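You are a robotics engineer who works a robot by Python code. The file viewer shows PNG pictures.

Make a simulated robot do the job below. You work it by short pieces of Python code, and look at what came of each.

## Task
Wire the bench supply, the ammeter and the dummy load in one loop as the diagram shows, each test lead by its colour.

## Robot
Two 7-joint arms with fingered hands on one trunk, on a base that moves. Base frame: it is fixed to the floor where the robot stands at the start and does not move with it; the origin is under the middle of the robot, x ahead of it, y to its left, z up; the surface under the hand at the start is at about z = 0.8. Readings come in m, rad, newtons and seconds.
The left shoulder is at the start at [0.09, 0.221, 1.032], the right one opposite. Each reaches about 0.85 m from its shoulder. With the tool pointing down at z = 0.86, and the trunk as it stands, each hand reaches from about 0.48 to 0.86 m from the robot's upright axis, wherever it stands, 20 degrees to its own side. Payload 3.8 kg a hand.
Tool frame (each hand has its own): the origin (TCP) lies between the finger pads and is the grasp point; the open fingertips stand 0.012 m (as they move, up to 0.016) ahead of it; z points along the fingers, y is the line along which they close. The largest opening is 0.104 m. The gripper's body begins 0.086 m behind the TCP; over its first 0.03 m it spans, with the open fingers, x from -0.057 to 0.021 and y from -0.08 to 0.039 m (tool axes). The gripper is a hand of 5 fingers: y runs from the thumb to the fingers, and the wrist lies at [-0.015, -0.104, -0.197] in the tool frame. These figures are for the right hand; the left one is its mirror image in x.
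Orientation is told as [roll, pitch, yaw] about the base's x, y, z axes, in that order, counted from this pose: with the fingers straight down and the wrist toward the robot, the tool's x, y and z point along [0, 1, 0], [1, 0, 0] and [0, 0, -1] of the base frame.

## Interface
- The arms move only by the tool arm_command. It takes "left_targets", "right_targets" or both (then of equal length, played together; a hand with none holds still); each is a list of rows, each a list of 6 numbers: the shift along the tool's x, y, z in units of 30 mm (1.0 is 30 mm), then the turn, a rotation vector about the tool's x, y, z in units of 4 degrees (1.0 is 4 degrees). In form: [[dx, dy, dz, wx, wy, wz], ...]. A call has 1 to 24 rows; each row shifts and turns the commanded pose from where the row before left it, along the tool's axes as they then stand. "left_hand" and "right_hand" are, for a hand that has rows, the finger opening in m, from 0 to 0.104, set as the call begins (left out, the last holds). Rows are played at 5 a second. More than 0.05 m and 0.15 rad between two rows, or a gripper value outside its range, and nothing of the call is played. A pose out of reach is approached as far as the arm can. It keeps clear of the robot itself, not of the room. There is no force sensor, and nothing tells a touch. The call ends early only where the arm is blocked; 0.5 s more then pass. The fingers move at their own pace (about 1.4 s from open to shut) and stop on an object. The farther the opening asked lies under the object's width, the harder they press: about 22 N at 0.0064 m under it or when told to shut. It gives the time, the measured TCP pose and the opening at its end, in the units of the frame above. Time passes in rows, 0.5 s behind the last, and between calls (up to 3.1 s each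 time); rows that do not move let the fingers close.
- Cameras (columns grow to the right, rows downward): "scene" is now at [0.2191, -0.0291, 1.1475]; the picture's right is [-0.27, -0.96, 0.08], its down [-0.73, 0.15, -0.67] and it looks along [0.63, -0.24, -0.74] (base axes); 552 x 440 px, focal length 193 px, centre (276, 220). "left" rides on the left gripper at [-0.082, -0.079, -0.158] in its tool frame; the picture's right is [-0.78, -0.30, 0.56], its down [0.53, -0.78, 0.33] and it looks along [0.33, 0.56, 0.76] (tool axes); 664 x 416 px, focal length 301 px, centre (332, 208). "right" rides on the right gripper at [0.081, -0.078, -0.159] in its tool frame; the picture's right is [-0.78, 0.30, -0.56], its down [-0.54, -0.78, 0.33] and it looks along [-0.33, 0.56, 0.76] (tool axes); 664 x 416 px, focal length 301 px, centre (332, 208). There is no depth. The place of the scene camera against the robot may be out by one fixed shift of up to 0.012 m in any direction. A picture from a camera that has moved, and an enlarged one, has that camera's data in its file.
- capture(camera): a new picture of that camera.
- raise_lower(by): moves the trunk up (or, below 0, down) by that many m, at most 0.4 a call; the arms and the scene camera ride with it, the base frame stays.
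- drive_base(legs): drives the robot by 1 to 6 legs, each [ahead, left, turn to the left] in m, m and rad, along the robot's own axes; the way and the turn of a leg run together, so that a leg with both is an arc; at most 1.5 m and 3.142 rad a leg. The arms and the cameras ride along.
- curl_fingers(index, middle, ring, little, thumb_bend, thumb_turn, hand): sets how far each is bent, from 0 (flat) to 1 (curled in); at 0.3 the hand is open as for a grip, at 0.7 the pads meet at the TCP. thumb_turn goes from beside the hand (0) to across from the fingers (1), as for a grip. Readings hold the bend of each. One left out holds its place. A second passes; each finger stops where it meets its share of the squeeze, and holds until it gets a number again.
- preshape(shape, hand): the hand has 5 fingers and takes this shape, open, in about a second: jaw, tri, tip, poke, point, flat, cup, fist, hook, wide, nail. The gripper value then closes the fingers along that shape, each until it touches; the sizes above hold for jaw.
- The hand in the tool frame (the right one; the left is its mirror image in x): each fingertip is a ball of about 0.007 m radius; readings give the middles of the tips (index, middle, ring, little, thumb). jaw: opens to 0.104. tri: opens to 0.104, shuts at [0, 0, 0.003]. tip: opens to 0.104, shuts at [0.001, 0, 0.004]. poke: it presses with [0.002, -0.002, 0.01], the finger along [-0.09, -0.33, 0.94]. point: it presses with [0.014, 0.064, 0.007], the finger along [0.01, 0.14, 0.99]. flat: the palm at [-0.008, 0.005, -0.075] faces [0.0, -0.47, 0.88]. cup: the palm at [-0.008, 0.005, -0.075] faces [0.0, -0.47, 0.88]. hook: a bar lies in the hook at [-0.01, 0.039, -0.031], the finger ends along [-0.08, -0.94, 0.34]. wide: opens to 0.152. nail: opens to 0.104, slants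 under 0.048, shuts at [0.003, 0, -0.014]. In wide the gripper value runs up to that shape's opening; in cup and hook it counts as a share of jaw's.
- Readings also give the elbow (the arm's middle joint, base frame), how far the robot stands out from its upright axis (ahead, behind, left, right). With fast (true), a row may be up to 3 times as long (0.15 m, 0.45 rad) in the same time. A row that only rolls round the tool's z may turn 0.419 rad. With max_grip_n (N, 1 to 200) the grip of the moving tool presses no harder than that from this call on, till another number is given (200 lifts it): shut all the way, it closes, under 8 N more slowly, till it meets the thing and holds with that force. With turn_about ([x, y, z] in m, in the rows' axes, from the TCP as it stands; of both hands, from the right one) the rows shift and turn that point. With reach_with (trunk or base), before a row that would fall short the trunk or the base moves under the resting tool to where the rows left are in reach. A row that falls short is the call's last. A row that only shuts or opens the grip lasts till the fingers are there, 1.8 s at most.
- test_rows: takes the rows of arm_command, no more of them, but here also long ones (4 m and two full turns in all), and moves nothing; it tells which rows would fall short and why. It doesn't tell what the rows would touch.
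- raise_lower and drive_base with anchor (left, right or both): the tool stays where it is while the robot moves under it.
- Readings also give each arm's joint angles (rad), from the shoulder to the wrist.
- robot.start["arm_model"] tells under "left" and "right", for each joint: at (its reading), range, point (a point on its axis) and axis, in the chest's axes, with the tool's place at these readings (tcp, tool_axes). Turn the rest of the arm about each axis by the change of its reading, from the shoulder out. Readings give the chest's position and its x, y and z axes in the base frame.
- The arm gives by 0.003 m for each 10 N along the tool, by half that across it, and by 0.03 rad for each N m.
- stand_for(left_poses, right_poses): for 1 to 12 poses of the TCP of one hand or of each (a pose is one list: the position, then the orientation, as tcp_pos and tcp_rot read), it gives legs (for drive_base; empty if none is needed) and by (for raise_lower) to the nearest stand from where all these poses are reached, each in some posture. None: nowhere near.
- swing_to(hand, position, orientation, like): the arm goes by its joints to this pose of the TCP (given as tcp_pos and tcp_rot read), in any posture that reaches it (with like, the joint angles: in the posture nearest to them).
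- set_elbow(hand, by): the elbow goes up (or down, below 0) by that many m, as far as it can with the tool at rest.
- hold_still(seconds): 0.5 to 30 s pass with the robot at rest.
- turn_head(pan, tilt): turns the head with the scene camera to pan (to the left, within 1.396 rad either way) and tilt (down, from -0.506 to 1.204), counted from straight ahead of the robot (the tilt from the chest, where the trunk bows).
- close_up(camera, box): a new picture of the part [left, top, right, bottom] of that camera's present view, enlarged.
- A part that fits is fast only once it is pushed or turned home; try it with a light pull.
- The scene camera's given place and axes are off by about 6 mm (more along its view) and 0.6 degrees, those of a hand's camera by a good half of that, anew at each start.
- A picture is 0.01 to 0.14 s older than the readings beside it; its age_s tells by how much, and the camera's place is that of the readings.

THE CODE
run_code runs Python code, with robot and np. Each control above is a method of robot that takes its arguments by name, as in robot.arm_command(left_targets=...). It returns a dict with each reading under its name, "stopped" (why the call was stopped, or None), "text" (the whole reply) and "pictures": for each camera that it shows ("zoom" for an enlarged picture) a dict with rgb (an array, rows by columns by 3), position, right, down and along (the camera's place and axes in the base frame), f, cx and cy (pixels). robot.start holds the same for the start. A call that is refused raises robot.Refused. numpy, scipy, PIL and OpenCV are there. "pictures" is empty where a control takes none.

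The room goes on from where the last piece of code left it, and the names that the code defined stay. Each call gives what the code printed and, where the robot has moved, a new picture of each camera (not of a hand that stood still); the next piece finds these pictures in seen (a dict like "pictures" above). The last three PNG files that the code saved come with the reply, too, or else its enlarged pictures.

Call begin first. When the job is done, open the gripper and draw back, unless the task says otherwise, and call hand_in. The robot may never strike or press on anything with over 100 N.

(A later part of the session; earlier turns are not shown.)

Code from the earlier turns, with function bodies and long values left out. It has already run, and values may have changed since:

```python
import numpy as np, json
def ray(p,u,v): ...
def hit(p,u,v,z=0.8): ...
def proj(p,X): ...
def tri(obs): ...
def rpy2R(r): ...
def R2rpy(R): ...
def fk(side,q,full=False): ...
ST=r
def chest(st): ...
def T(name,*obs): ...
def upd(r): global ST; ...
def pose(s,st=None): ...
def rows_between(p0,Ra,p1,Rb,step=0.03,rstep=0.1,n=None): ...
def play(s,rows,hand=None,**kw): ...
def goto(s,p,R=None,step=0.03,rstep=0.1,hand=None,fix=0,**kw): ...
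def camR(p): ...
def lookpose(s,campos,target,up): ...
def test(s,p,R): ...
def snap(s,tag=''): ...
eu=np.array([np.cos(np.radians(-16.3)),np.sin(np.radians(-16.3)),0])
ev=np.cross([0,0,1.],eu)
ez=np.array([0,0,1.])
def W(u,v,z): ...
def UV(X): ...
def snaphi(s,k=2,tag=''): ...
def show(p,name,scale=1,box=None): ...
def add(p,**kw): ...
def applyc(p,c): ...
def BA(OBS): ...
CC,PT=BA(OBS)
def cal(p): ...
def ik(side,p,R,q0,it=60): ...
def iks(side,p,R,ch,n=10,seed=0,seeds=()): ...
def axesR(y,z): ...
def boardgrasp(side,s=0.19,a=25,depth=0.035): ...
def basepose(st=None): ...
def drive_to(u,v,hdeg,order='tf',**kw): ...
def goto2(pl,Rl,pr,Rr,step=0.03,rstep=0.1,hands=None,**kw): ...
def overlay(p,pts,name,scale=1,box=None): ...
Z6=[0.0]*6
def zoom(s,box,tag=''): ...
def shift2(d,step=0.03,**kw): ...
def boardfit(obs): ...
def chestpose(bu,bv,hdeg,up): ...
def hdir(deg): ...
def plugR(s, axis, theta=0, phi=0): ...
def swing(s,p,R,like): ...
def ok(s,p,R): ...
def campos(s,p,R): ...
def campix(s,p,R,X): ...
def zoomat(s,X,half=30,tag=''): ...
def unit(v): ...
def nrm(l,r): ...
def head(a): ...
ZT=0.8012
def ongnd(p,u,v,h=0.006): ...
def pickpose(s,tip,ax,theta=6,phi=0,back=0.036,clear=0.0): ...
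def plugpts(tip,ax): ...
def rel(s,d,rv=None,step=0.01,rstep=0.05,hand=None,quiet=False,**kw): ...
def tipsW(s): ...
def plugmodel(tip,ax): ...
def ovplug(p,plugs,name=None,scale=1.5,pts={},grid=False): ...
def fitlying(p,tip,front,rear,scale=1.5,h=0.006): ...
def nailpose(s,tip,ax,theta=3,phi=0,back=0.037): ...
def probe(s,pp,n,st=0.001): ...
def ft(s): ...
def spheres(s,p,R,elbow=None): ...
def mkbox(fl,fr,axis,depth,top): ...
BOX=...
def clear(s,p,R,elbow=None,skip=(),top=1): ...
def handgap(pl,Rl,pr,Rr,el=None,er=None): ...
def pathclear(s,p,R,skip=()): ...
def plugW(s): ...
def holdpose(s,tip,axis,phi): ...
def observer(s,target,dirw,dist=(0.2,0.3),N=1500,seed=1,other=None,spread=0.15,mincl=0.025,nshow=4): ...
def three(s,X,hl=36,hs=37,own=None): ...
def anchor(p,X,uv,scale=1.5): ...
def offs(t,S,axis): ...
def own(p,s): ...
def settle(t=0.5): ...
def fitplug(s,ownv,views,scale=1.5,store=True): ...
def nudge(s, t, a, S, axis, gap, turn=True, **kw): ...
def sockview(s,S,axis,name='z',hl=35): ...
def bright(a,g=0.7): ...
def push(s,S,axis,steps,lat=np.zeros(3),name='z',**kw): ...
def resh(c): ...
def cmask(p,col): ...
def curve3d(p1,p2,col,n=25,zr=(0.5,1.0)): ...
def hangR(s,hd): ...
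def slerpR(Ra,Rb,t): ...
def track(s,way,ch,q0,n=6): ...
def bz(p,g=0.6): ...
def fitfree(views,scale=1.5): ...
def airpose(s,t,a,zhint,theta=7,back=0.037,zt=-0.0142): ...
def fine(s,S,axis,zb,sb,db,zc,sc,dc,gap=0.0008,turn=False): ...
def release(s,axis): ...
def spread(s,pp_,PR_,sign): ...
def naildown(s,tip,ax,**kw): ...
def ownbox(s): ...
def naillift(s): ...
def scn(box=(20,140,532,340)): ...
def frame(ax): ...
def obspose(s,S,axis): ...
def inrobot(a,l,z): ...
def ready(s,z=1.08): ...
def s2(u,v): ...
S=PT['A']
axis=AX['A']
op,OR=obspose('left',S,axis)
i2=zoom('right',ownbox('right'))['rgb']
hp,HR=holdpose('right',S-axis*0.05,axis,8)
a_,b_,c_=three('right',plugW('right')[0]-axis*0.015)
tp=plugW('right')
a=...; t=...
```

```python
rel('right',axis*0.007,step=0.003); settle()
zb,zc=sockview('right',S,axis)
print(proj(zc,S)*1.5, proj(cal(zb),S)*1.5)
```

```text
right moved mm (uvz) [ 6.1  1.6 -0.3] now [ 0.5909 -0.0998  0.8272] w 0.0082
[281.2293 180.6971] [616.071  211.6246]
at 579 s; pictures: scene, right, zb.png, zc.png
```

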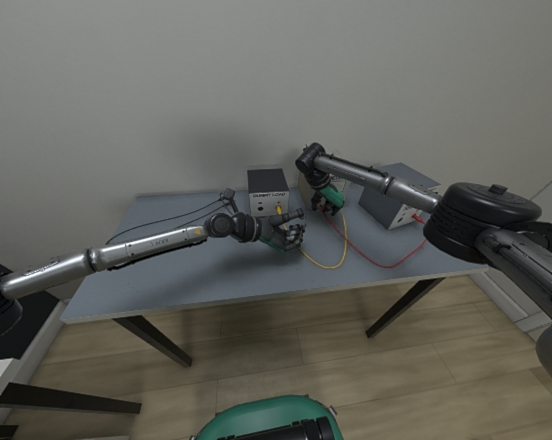

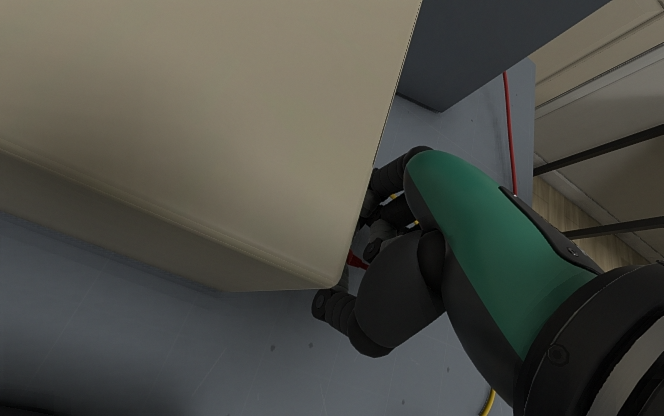

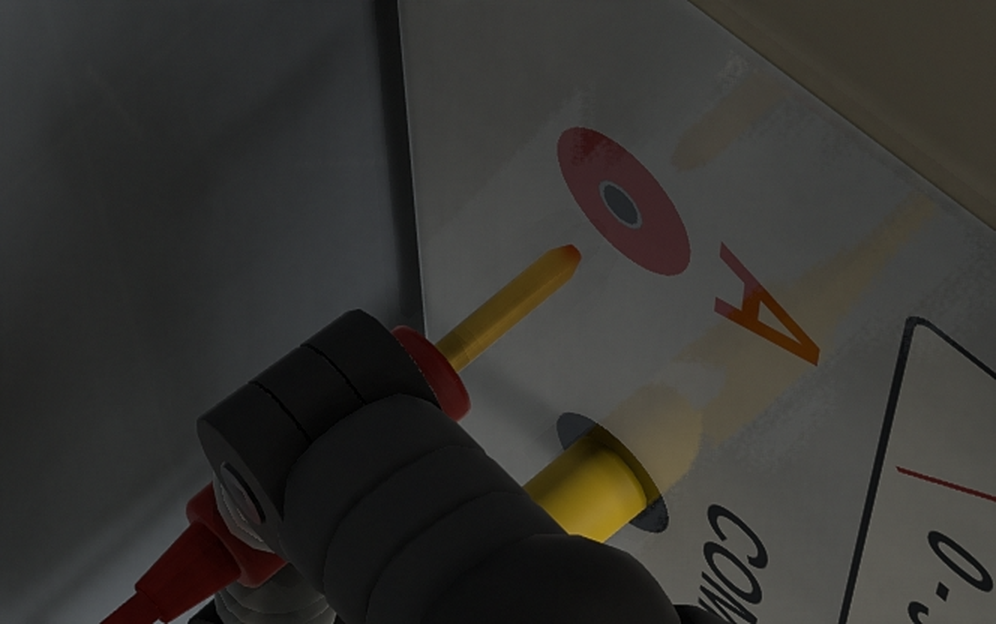

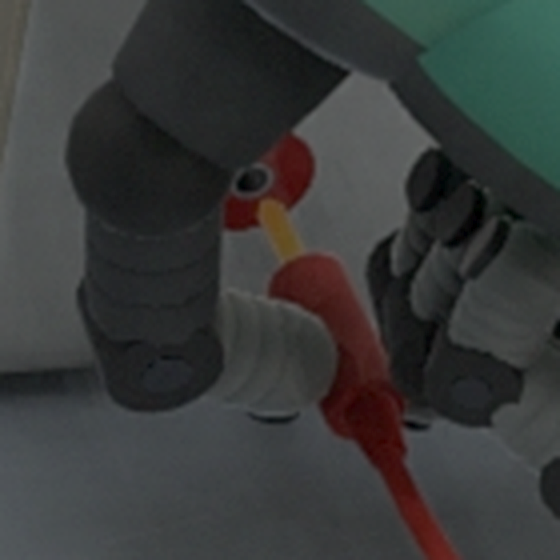

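```python
zb,zc=fine('right',S,axis,zb,(620,204),{'t':(577,251)},zc,(252,180),{'t':(267,205)})
```

```text
anchor shift mm [-0.6 -0.4  0.2]
anchor shift mm [ 0.  -0.8  0.5]
res mm [-0.3 -0.1  0.  -0.4] tool shift [0. 0. 0.]
tool tip [ 0.0416 -0.0048 -0.0124] axis [ 0.9943 -0.0841  0.066 ] world [ 0.6316 -0.1038  0.8422] head -2.1 pitch 0.2
offset [-6.2 -0.3  0.6]
right moved mm (uvz) [ 7.3 -0.1  0.5] now [ 0.5978 -0.1023  0.8265] w 0.0082
at 580 s; pictures: scene, right, zb.png, zc.png
```

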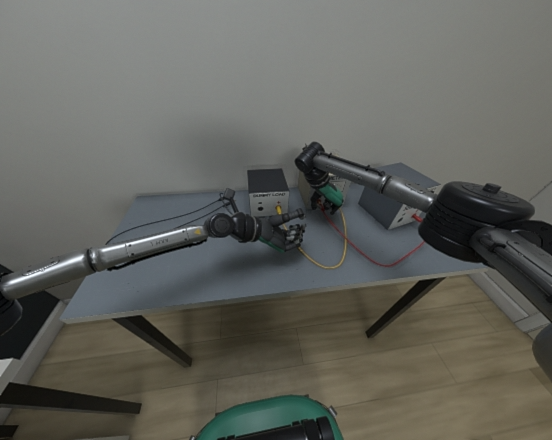

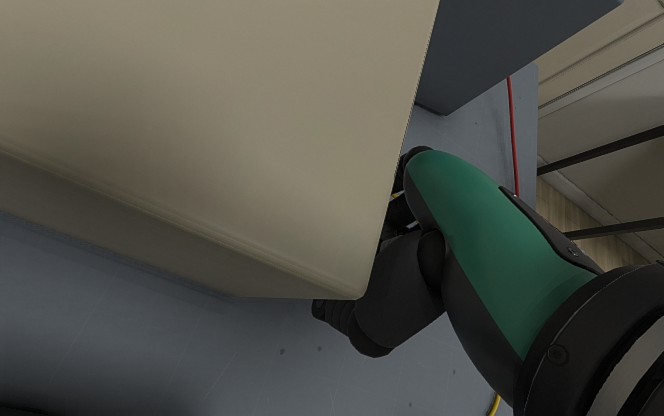

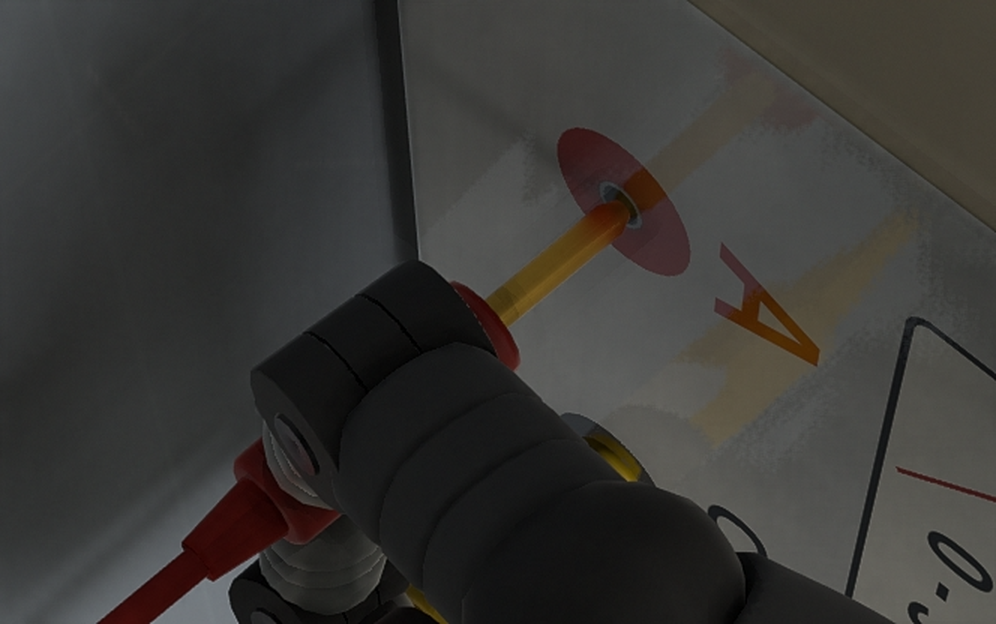

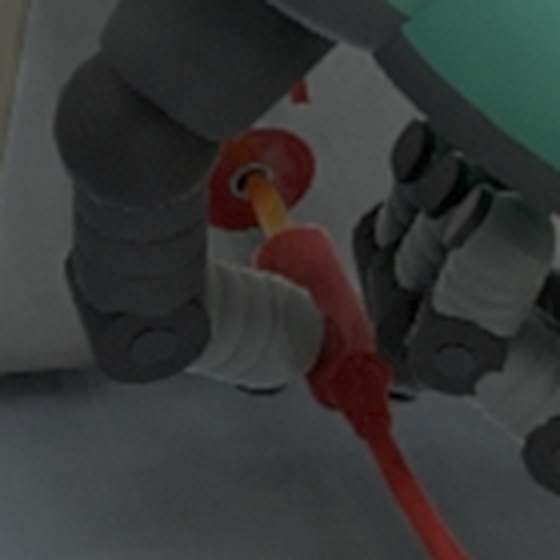

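```python
push('right',S,axis,[.001,.002,.002,.003],lat=ev*0.0003-ez*0.0003)
zb,zc=sockview('right',S,axis,name='y')
import os; os.remove('yb.png')
```

```text
0 tip by readings [ 0.5  0.3 -1. ] 0.0082 [[3.3, 10.0, -14.0], [2.0, -13.1, -16.0]]
1 tip by readings [ 3.6  0.9 -0.8] 0.0082 [[3.3, 10.0, -14.0], [2.0, -13.1, -16.0]]
2 tip by readings [ 3.8 -0.6 -0.5] 0.0082 [[3.3, 10.0, -14.0], [2.0, -13.1, -16.0]]
3 tip by readings [ 6.8 -0.1 -1. ] 0.0082 [[3.3, 10.0, -14.0], [2.0, -13.1, -16.0]]
at 583 s; pictures: scene, right, z.png, yc.png
```

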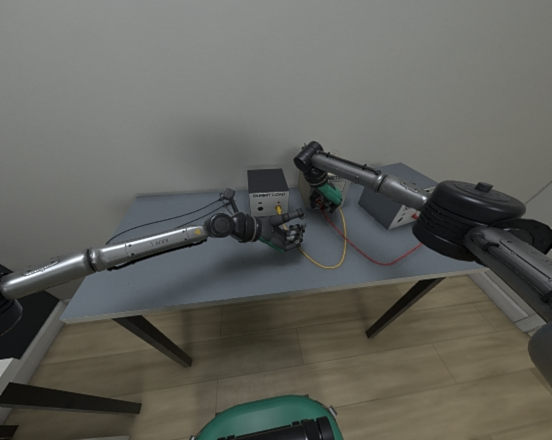

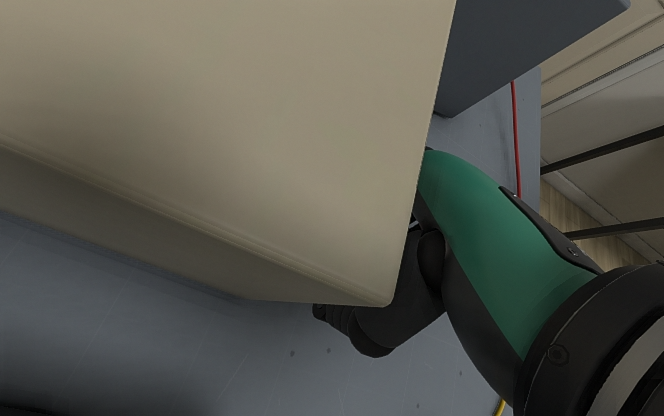

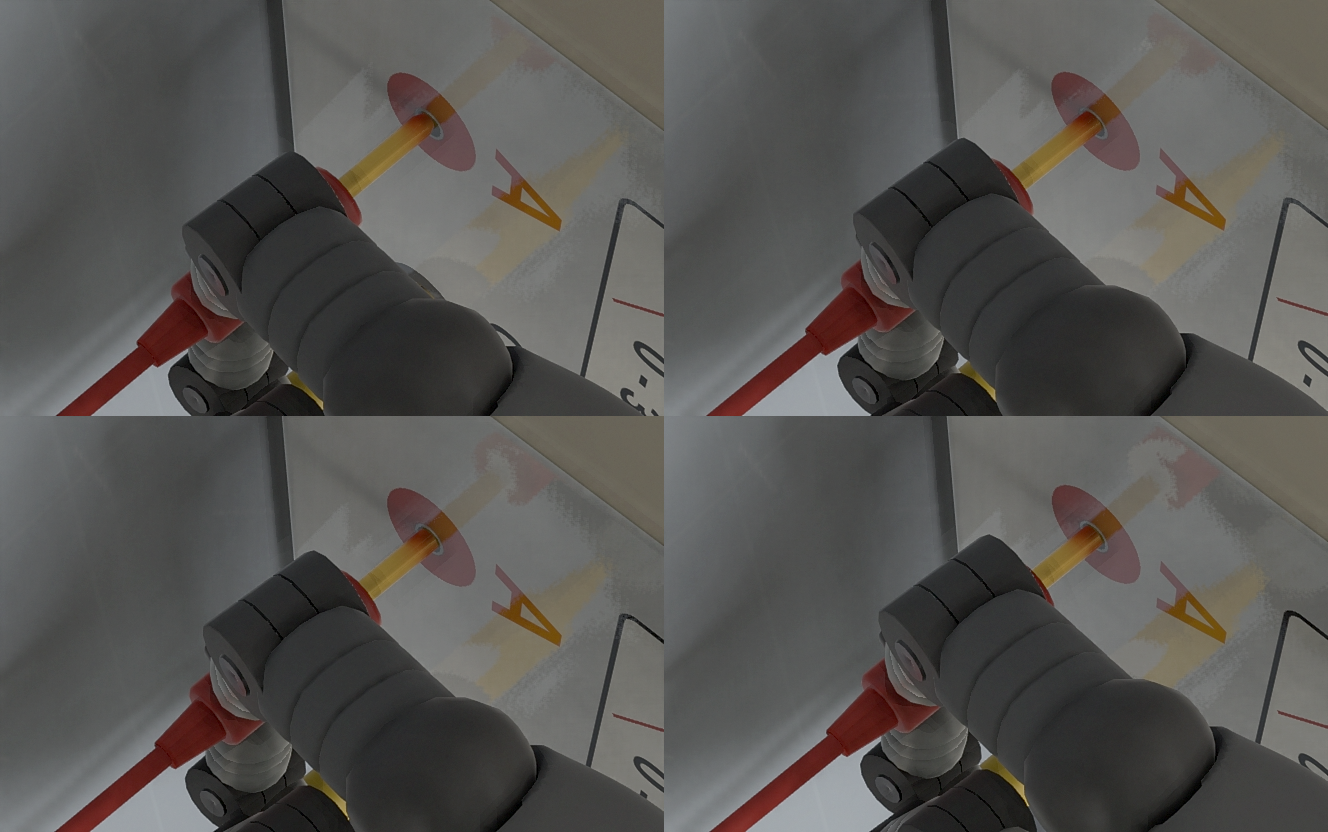

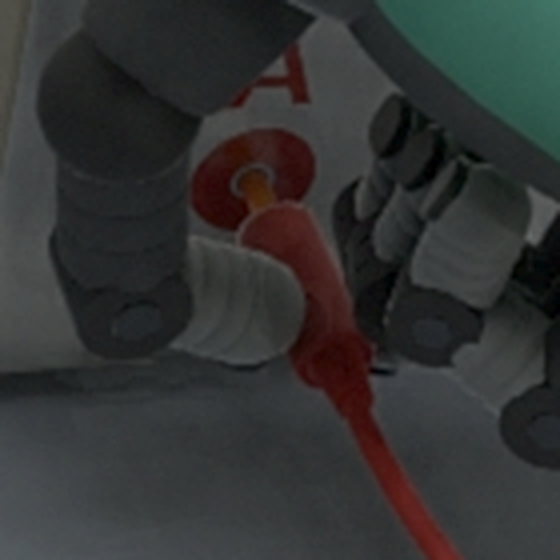

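```python
pl,Rl=pose('left')
for d in (0.0,0.02,0.03,0.04): print(d,clear('left',pl+eu*d+ev*0.01,Rl)[:2],pathclear('left',pl+eu*d+ev*0.01,Rl)[1])
rel('left',eu*0.03+ev*0.01,step=0.01); settle()
z=zoomat('left',S+ez*0.06-axis*0.03,100); show(bright(z['rgb'],0.6),'z',1.5)
```

```text
0.0 [(0.0531, 'table', 'litMCP'), (0.0997, 'load', 'cam')] (0.089, 'thbIP', 'fa')
0.02 [(0.0531, 'table', 'litMCP'), (0.0862, 'load', 'cam')] (0.085, 'thb', 'w2')
0.03 [(0.0531, 'table', 'litMCP'), (0.0802, 'load', 'cam')] (0.077, 'thb', 'w2')
0.04 [(0.0531, 'table', 'litMCP'), (0.0748, 'load', 'cam')] (0.071, 'thb', 'w2')
left moved mm (uvz) [31.  10.9 -1. ] now [0.4996 0.0059 0.9186] w 0.0287
at 585 s; pictures: scene, left, z.png
```

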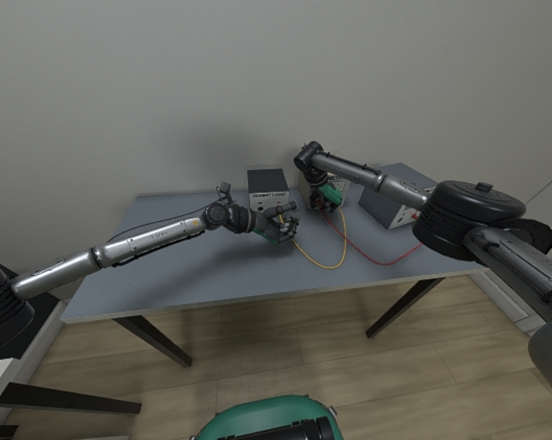

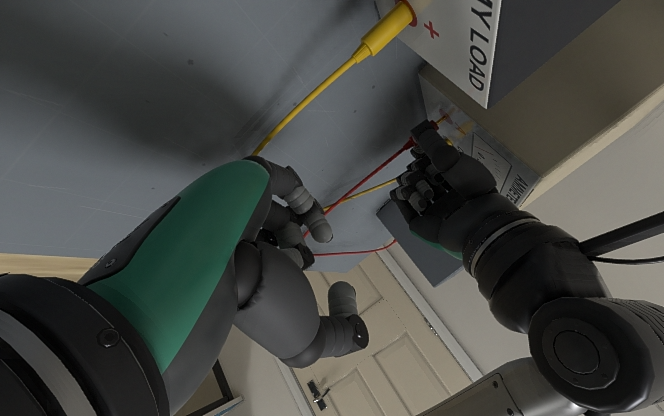

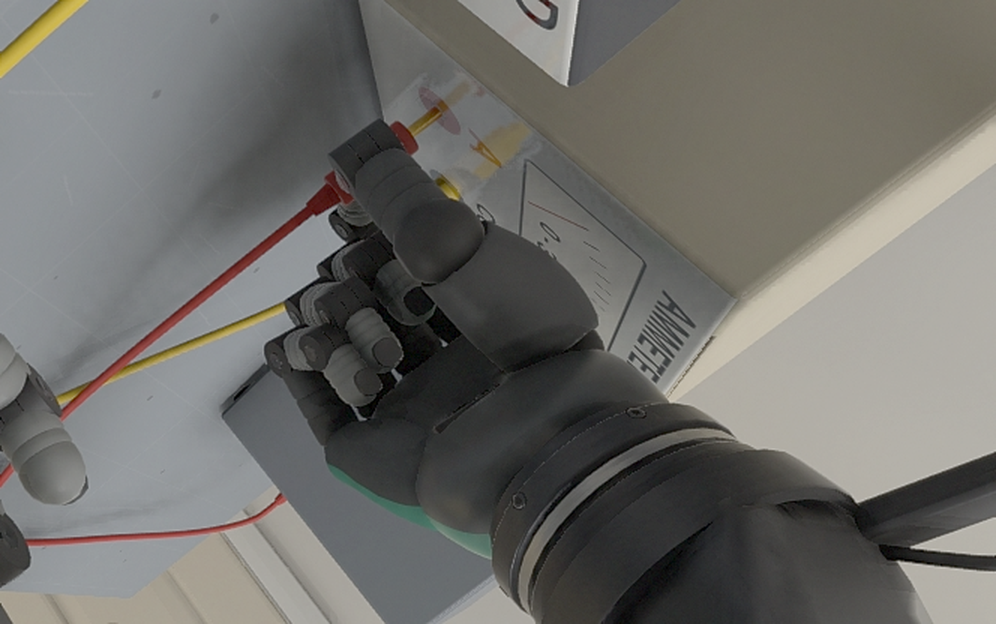

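```python
r=play('right',[Z6]*4,hand=0.0,max_grip_n=13); print(r['right_width'],ft('right'))
push('right',S,axis,[.003,.003,.003,.003,.002,.002])
```

```text
0.0056 [[2.8, 8.8, -14.8], [-7.7, -1.7, -57.3], [2.3, -11.3, -15.1]]
0 tip by readings [10.   0.3  0.5] 0.0055 [[4.6, 8.7, -13.1], [2.3, -11.3, -15.1]]
1 tip by readings [13.4 -0.6 -0.1] 0.0055 [[4.6, 8.7, -13.1], [2.3, -11.3, -15.1]]
2 tip by readings [13.8  1.7 -0.5] 0.0055 [[4.6, 8.7, -13.1], [2.3, -11.3, -15.1]]
3 tip by readings [17.6 -0.2  0.6] 0.0055 [[4.6, 8.7, -13.1], [0.8, -12.3, -16.0]]
4 tip by readings [20.2  0.5  0. ] 0.0058 [[4.0, 8.9, -14.2], [0.8, -12.3, -16.0]]
5 tip by readings [22.   2.1  0.4] 0.0058 [[4.0, 8.9, -14.2], [0.8, -12.3, -16.0]]
at 590 s; pictures: scene, right, z.png
```

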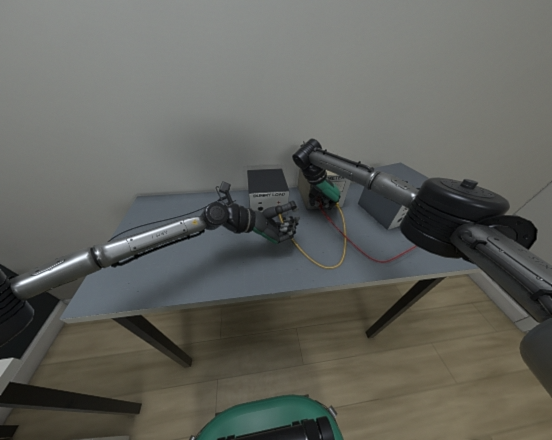

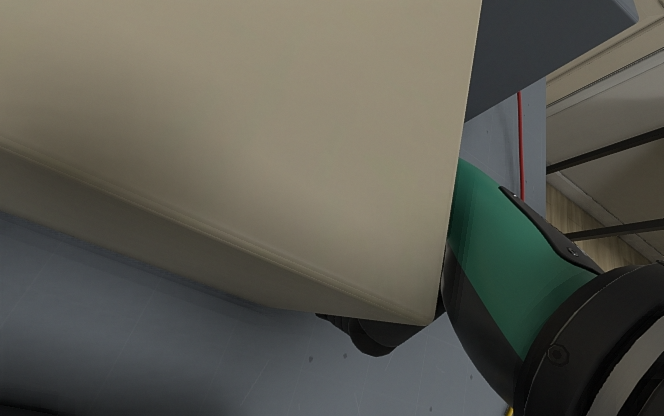

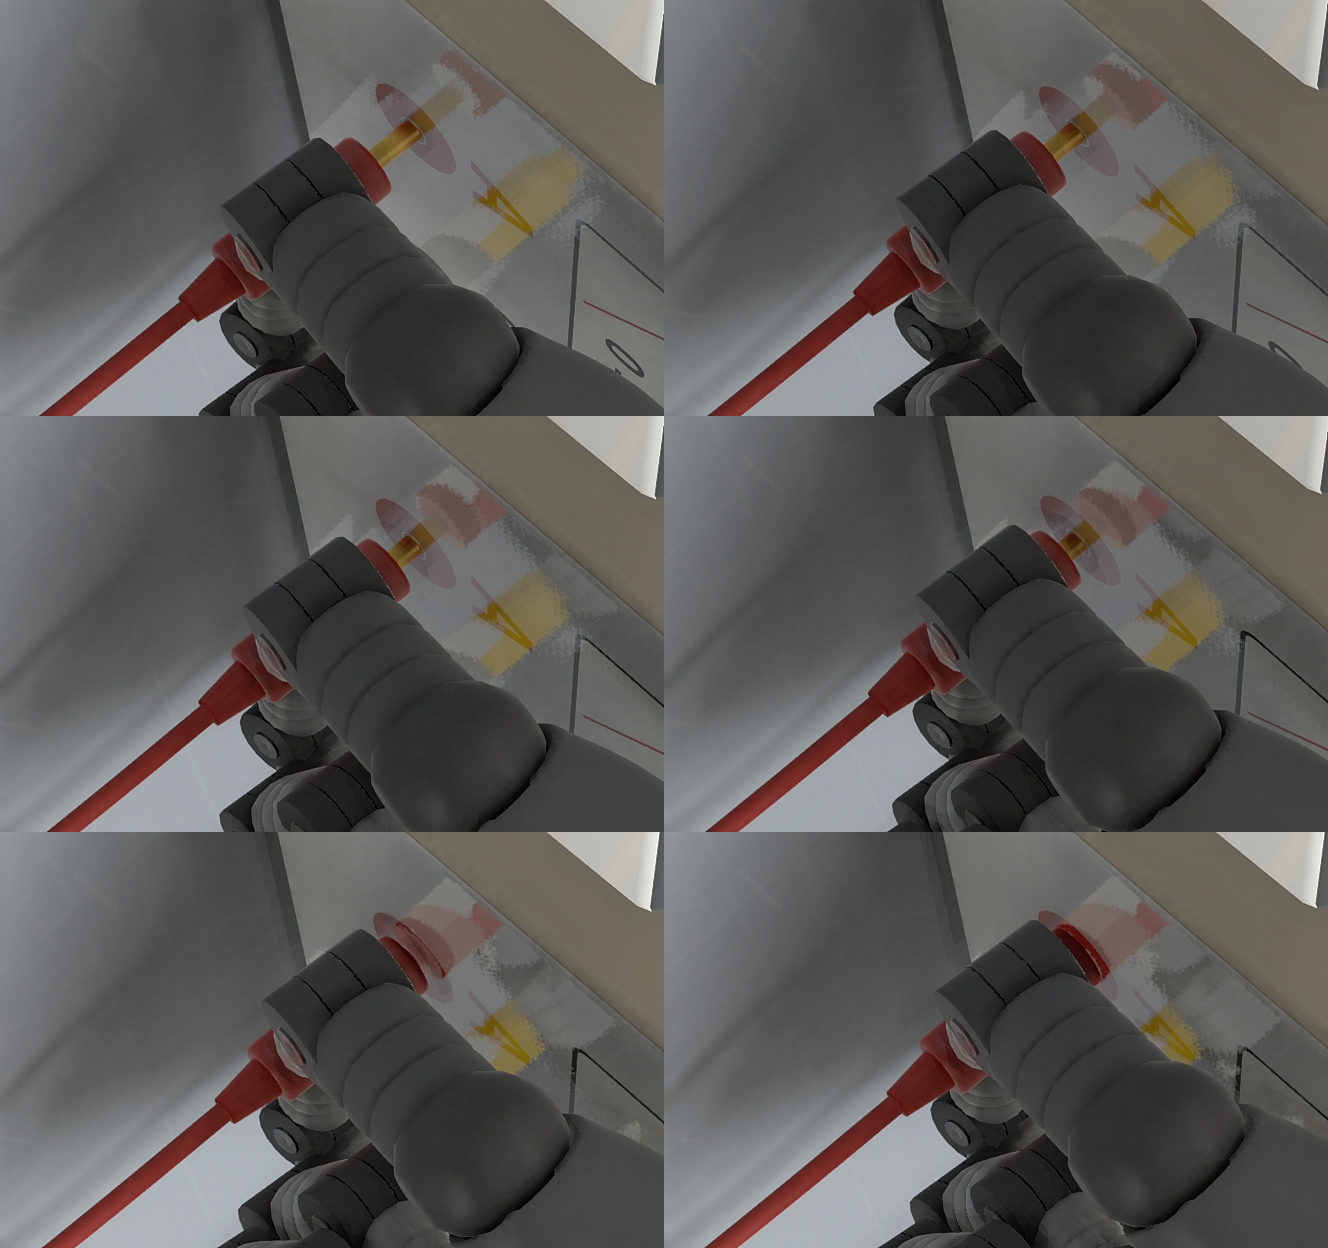

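```python
push('right',S,axis,[.001,-.006,.0055,-.002])
```

```text
0 tip by readings [22.5  2.2  0.5] 0.0058 [[4.0, 8.9, -14.2], [0.8, -12.3, -16.0]]
1 tip by readings [19.7 -0.3  1.6] 0.0061 [[4.0, 8.9, -14.2], [1.9, -12.0, -14.8]]
2 tip by readings [21.5  1.1 -0.4] 0.0062 [[4.0, 8.9, -14.2], [1.9, -12.0, -14.8]]
3 tip by readings [21.1  1.  -0.4] 0.0062 [[4.0, 8.9, -14.2], [1.9, -12.0, -14.8]]
at 593 s; pictures: scene, z.png
```

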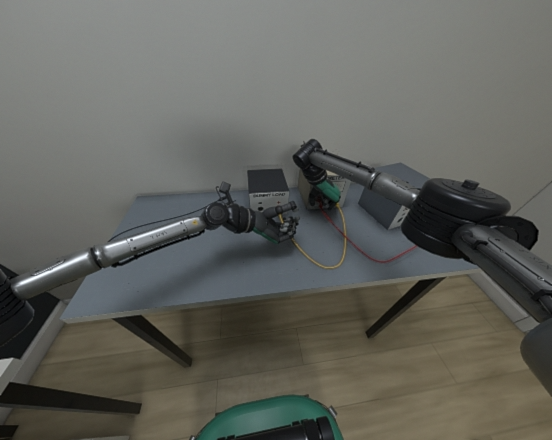

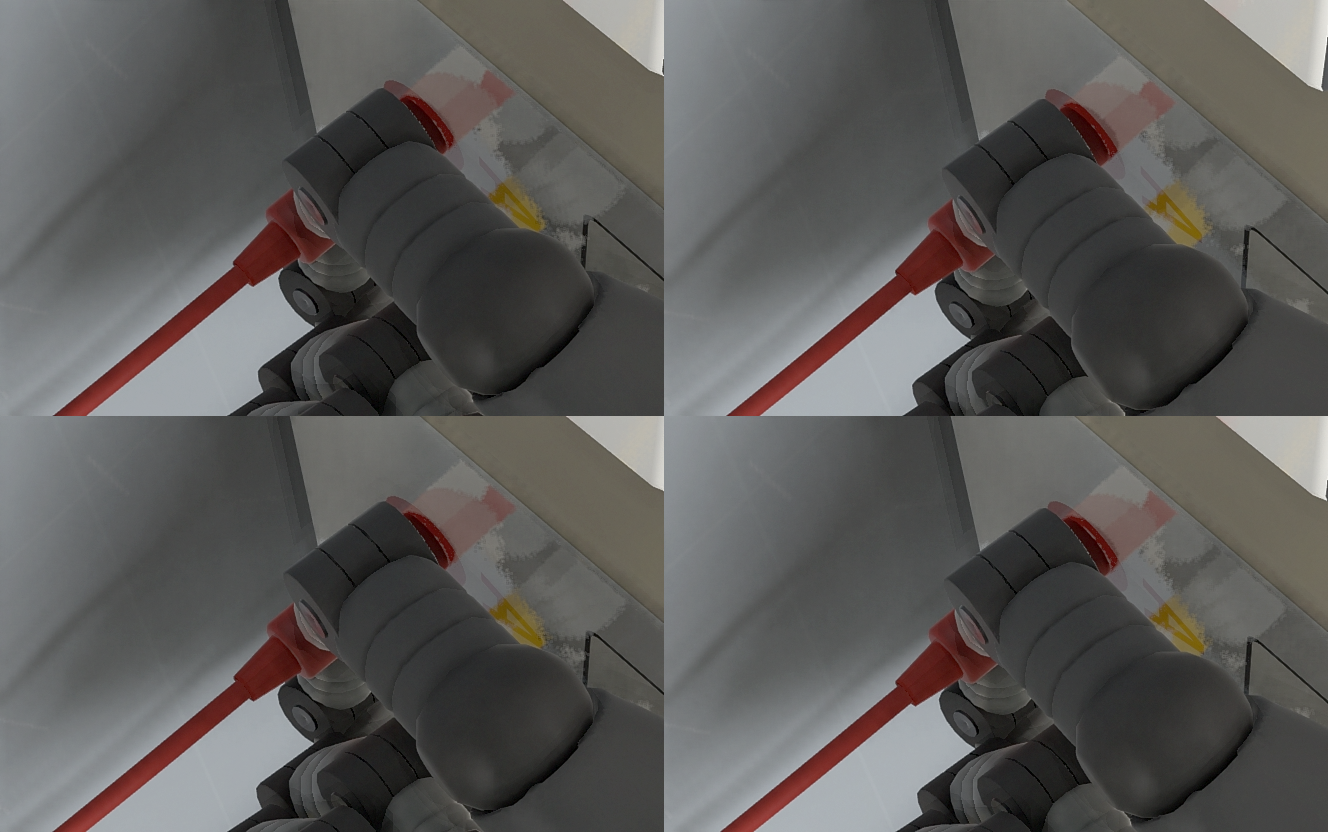

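```python
def release2(s,axis,op=0.022):
    play(s,[Z6]*5,hand=op); p,R=pose(s); print(ft(s))
    rel(s,-axis*0.006,step=0.003,quiet=True)
    rel(s,-R[:,2]*0.035-axis*0.006,step=0.006,quiet=True)
    rel(s,ez*0.04-axis*0.05,step=0.015)
release2('right',axis)
z=zoomat('left',S-axis*0.02-ev*0.02,60); z2=zoomat('scene',S-ev*0.03,37)
show(bright(z['rgb'],0.7),'za',1.5); show(bright(z2['rgb'],0.7),'zb',1.3)
```

```text
[[1.7, 19.7, -13.0], [-8.8, -4.7, -48.4], [2.9, -18.1, -14.7]]
right moved mm (uvz) [-48.4   1.4  41.9] now [ 0.5559 -0.1052  0.901 ] w 0.0218
at 599 s; pictures: scene, right, za.png, zb.png
```

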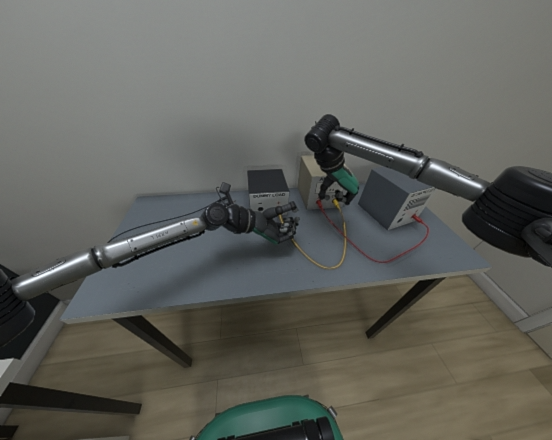

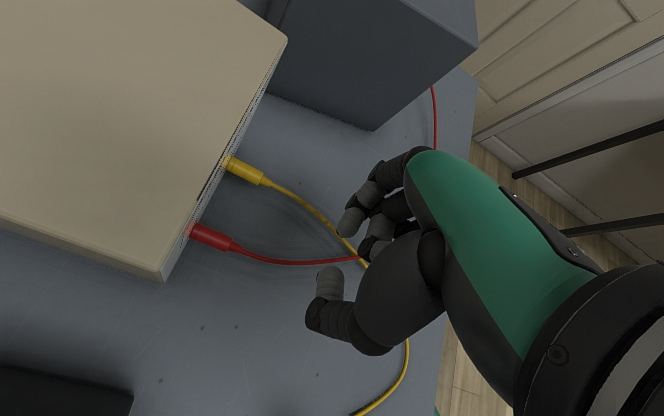

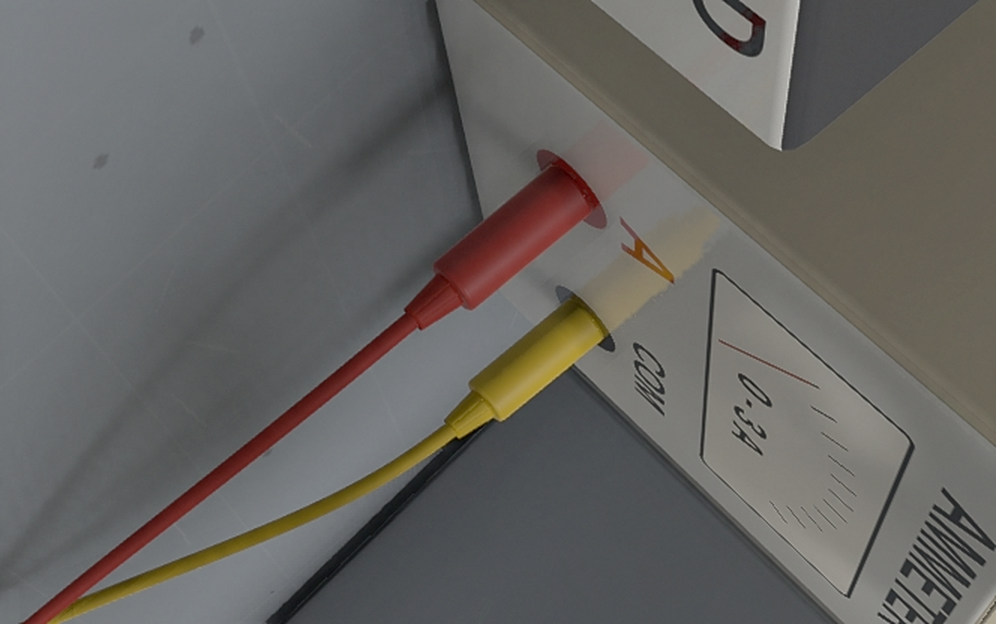

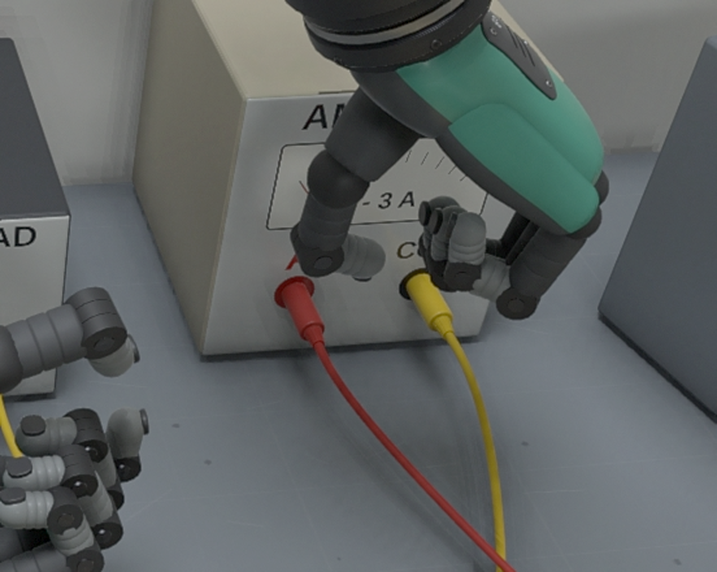

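```python
rel('right',ez*0.10-eu*0.08-ev*0.05,step=0.03)
rel('left',ez*0.08-eu*0.05+ev*0.12,step=0.03)
z=zoomat('scene',W(0.73,0.22,ZT),36); ovplug(z,[],'z')
print(ST['left_joint angles'],ST['right_joint angles'])
```

```text
right moved mm (uvz) [-80.8 -51.1  98.2] now [ 0.4751 -0.1563  0.9992] w 0.0218
left moved mm (uvz) [-49.9 120.8  82.4] now [0.4498 0.1277 1.0015] w 0.0287
[1.323, 0.969, -1.335, 1.984, -1.038, 0.56, -1.047] [2.14, 0.935, -1.859, 1.738, 1.435, -1.923, 2.391]
at 603 s; pictures: scene, right, left, z.png
```

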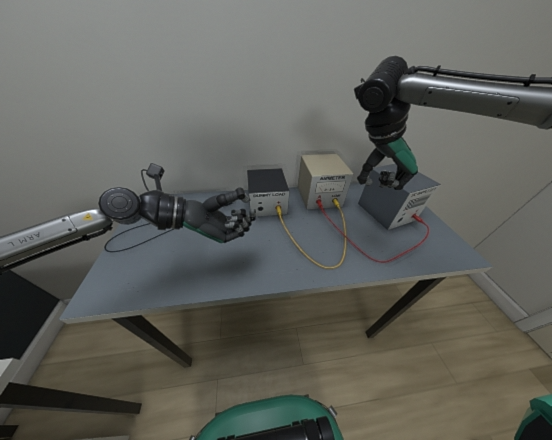

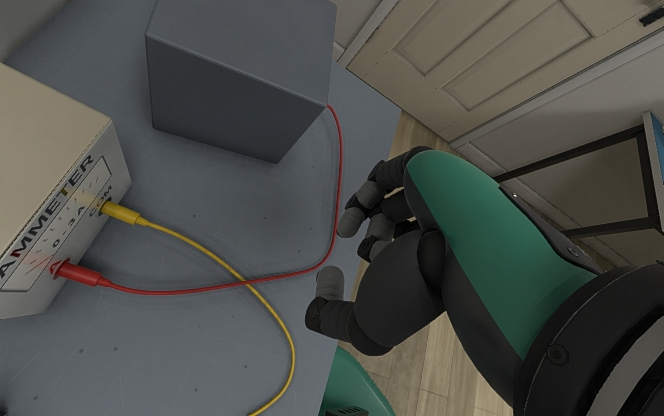

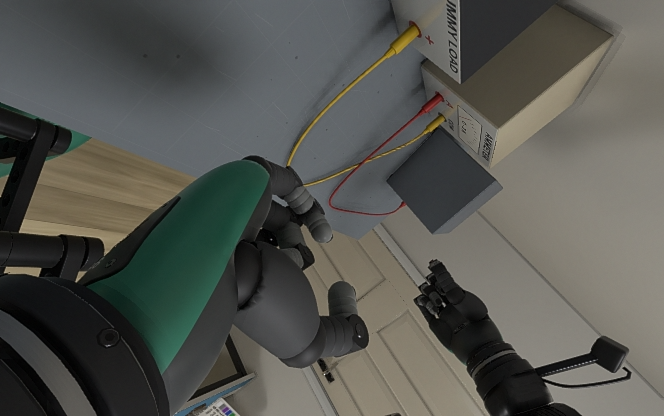

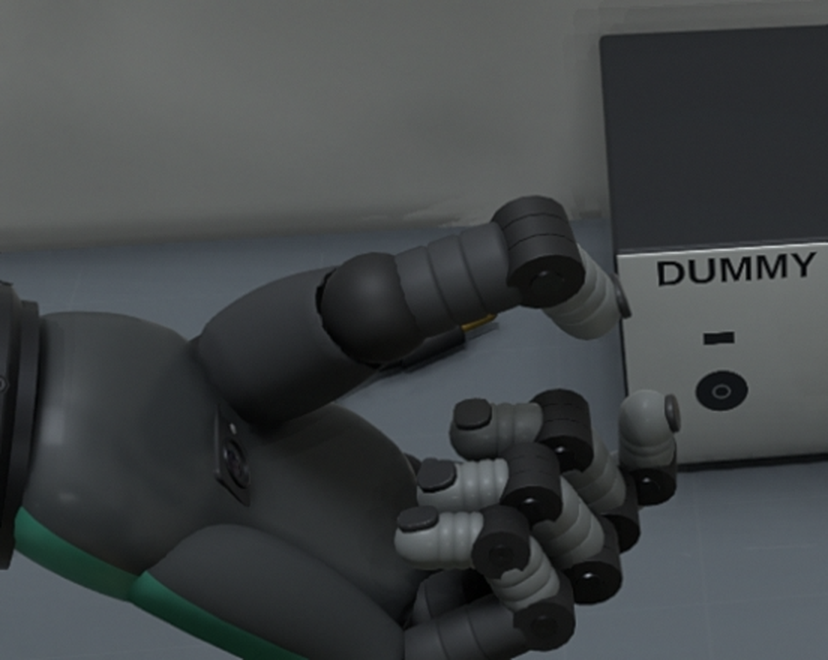

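```python
ready('right'); ready('left')
print(ST['left_joint angles'],ST['right_joint angles'],ST['trunk travel left (down, up)'])
z=zoomat('scene',W(0.73,0.22,ZT),36); ovplug(z,[],'z')
print({k:(UV(v[0]),v[2]) for k,v in BOX.items()})
t2=PT['k2'] if 'k2' in PT else None; print([k for k in PT])
```

```text
((0.1228, 'sup', 'idxDIP'), (0.235, 'idx', 'thbIP')) every row is in reach
right fingertips at the last pose, as 
right at [ 0.3617 -0.2273  1.0817] rpy [  9.9  14.9 -52.4] err mm [-2.9 -0.4  1.7] deg 0.27 w 0.0218
((0.1499, 'table', 'litMCP'), (0.274, 'thb', 'thbIP')) every row is in reach
left fingertips at the last pose, as n
left at [0.5275 0.2856 1.0763] rpy [-10.4  14.8  17.5] err mm [ 0.3 -2.4 -3.7] deg 0.46 w 0.0287
[1.911, 1.274, -1.271, 2.086, -1.656, 1.747, -1.679] [2.304, 1.29, -1.681, 2.08, 1.566, -1.669, 1.45] [-0.208, 0.248]
{'load': (array([0.7011, 0.0709, 0.8531]), array([0.075 , 0.0647, 0.0519])), 'amm': (array([ 0.7128, -0.1359,  0.8731]), array([0.075 , 0.0695, 0.0719])), 'sup': (array([ 0.5893, -0.3487,  0.8776]), array([0.075 , 0.0648, 0.0764])), 'table': (array([0.571 , 0.01  , 0.7612]), array([0.226, 0.55 , 0.04 ])), 'wall': (array([0.9 , 0.01, 1.  ]), array([0.1, 3. , 1.5]))}
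['tBL', 'tBR', 'lTBL', 'lTBR', 'lTFL', 'lTFR', 'lBFR', 'aTBL', 'aTBR', 'aTFL', 'bBL', 'bBR', 'dLp', 'dLm', 'dC', 'dA', 'dSp', 'dSm', 'sTBR', 'aTFR', 'aBFR', 'Lm', 'Lp', 'A', 'COM', 'bTR', 'fFL', 'fFR', 'y1', 'sTBL', 'sTFL', 'k1', 'k2', 'bTL', 'aBFL', 'sBBL', 'sBFL', 'y2', 'lBFL', 'tFR', 'r1', 'Sm', 'sTFR', 'Sp', 'y1r', 'y2r', 'y1f', 'y2f', 'sfL', 'sfR', 'g1', 'g2', 'g3', 'g4', 'g5', 'g6', 'g7', 'g8', 'g9', 'g10', 'g11', 'r2', 'r1r', 'r1f', 'r2f', 'k1r', 'k2r', 'g12', 'g13']
at 610 s; pictures: scene, right, left, z.png
```

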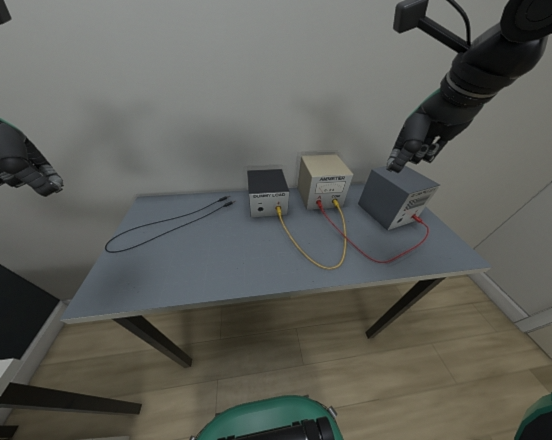

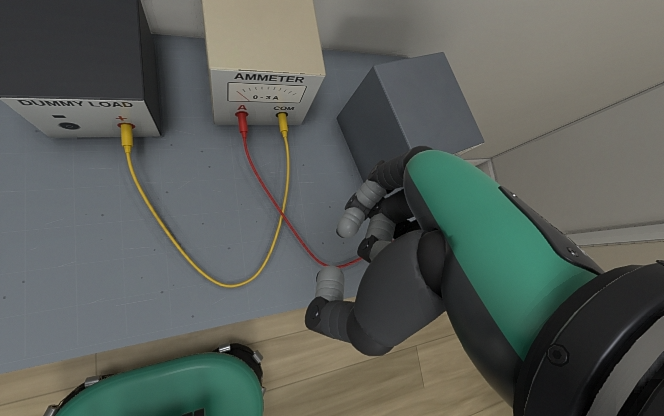

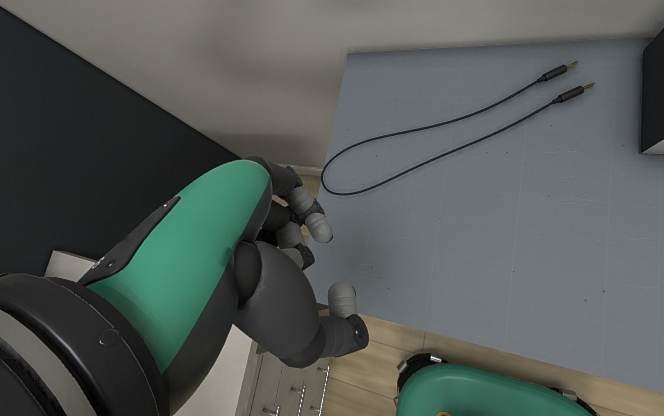

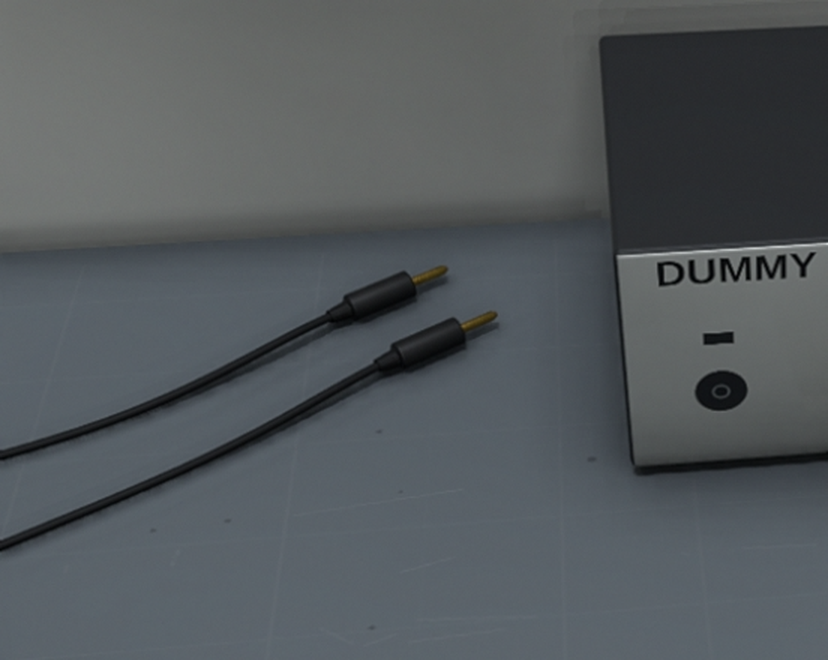

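```python
tk2,ak2=fitlying(z,(497,315),(461,331),(394,356))
tk1,ak1=fitlying(z,(447,270),(412,284),(346,306))
print(UV(PT['k1']),UV(PT['k2']),UV(PT['k1r']),UV(PT['k2r']))
for phi in (0,-5,-10):
    pp_,PR_=pickpose('left',tk2,ak2,theta=3,phi=phi,back=0.034,clear=0.0015)
    print(phi,UV(pp_),clear('left',pp_,PR_,top=2)[:6]); print(test('left',pp_,PR_)[:200])
```

```text
lens 0.017035773928952894 0.029287091760455335 tip [0.7272 0.1853 0.8072] head -62.61725821652786
lens 0.016513690191643154 0.028976767835630857 tip [0.7617 0.2051 0.8072] head -64.44387155245096
[0.763  0.2063 0.8067] [0.7276 0.1861 0.8074] [0.7455 0.2464 0.8025] [0.7119 0.2257 0.8016]
0 [0.7115 0.2156 0.8142] [(0.0161, 'table', 'idx'), (0.0181, 'table', 'thb'), (0.0406, 'load', 'thenar'), (0.0431, 'wall', 'idxPIP'), (0.0439, 'load', 'w1'), (0.0507, 'wall', 'idxDIP')]
every row is in reach
left fingertips at the last pose, as now bent (base frame): [[0.763, 0.011, 0.827], [0.738, 0.018, 0.861], [0.73, 0.034, 0.868], [0.727, 0.046, 0.873], [0.721, 0.003, 0.828]]
-5 [0.7113 0.2155 0.8138] [(0.0165, 'table', 'thb'), (0.0168, 'table', 'idx'), (0.0364, 'load', 'thenar'), (0.0376, 'load', 'w1'), (0.0466, 'wall', 'idxPIP'), (0.0528, 'wall', 'idxDIP')]
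every row is in reach
left fingertips at the last pose, as now bent (base frame): [[0.762, 0.011, 0.829], [0.733, 0.018, 0.86], [0.726, 0.034, 0.867], [0.722, 0.046, 0.872], [0.72, 0.003, 0.826]]
-10 [0.711  0.2154 0.8149] [(0.0162, 'table', 'thb'), (0.0187, 'table', 'idx'), (0.0316, 'load', 'w1'), (0.0325, 'load', 'thenar'), (0.0504, 'wall', 'idxPIP'), (0.0551, 'wall', 'idxDIP')]
every row is in reach
left fingertips at the last pose, as now bent (base frame): [[0.76, 0.011, 0.832], [0.729, 0.017, 0.86], [0.721, 0.033, 0.867], [0.716, 0.045, 0.872], [0.718, 0.003, 0.825]]
at 610 s; pictures: scene
```

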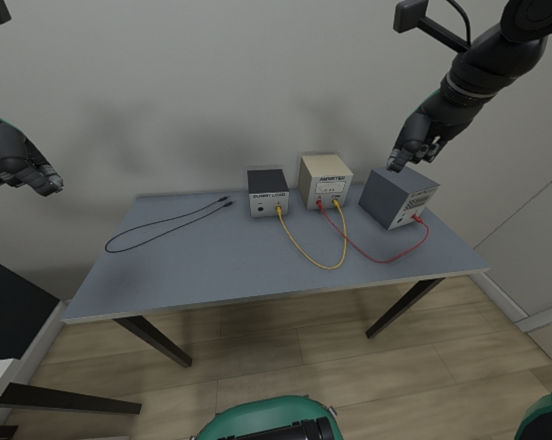

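```python
upd(robot.preshape(shape='tri',hand='left')); play('left',[Z6]*6,hand=0.022)
pp_,PR_=pickpose('left',tk2,ak2,theta=3,phi=0,back=0.034,clear=0.0015)
print(pathclear('left',pp_+ez*0.10,PR_))
goto('left',pp_+ez*0.10-eu*0.02,PR_,step=0.025)
goto('left',pp_+ez*0.02,PR_,step=0.015); settle()
print(ST['left_joint angles'],UV(pose('left')[0]-pp_),ft('left'))
za=zoom('left',[224,150,464,300]); ovplug(za,[(tk2,ak2),(tk1,ak1)],'z')
```

```text
((0.0431, 'wall', 'idxPIP'), (0.252, 'cbl', 'cam'))
left at [0.7249 0.0155 0.911 ] rpy [-2.7  0.1 10.8] err mm [ 0.7  2.6 -3.2] deg 0.4 w 0.0213
left at [0.7417 0.0054 0.8361] rpy [-2.9  0.2 11.2] err mm [-1.7 -1.9  1.9] deg 0.21 w 0.0213
[1.573, -0.08, -1.642, 0.424, -2.169, 1.07, -1.913] [-0.0007 -0.0012  0.0236] [[-8.8, 19.2, 4.1], [8.6, 18.0, 4.6], [-0.1, -19.0, 2.3]]
at 619 s; pictures: scene, left, z.png
```

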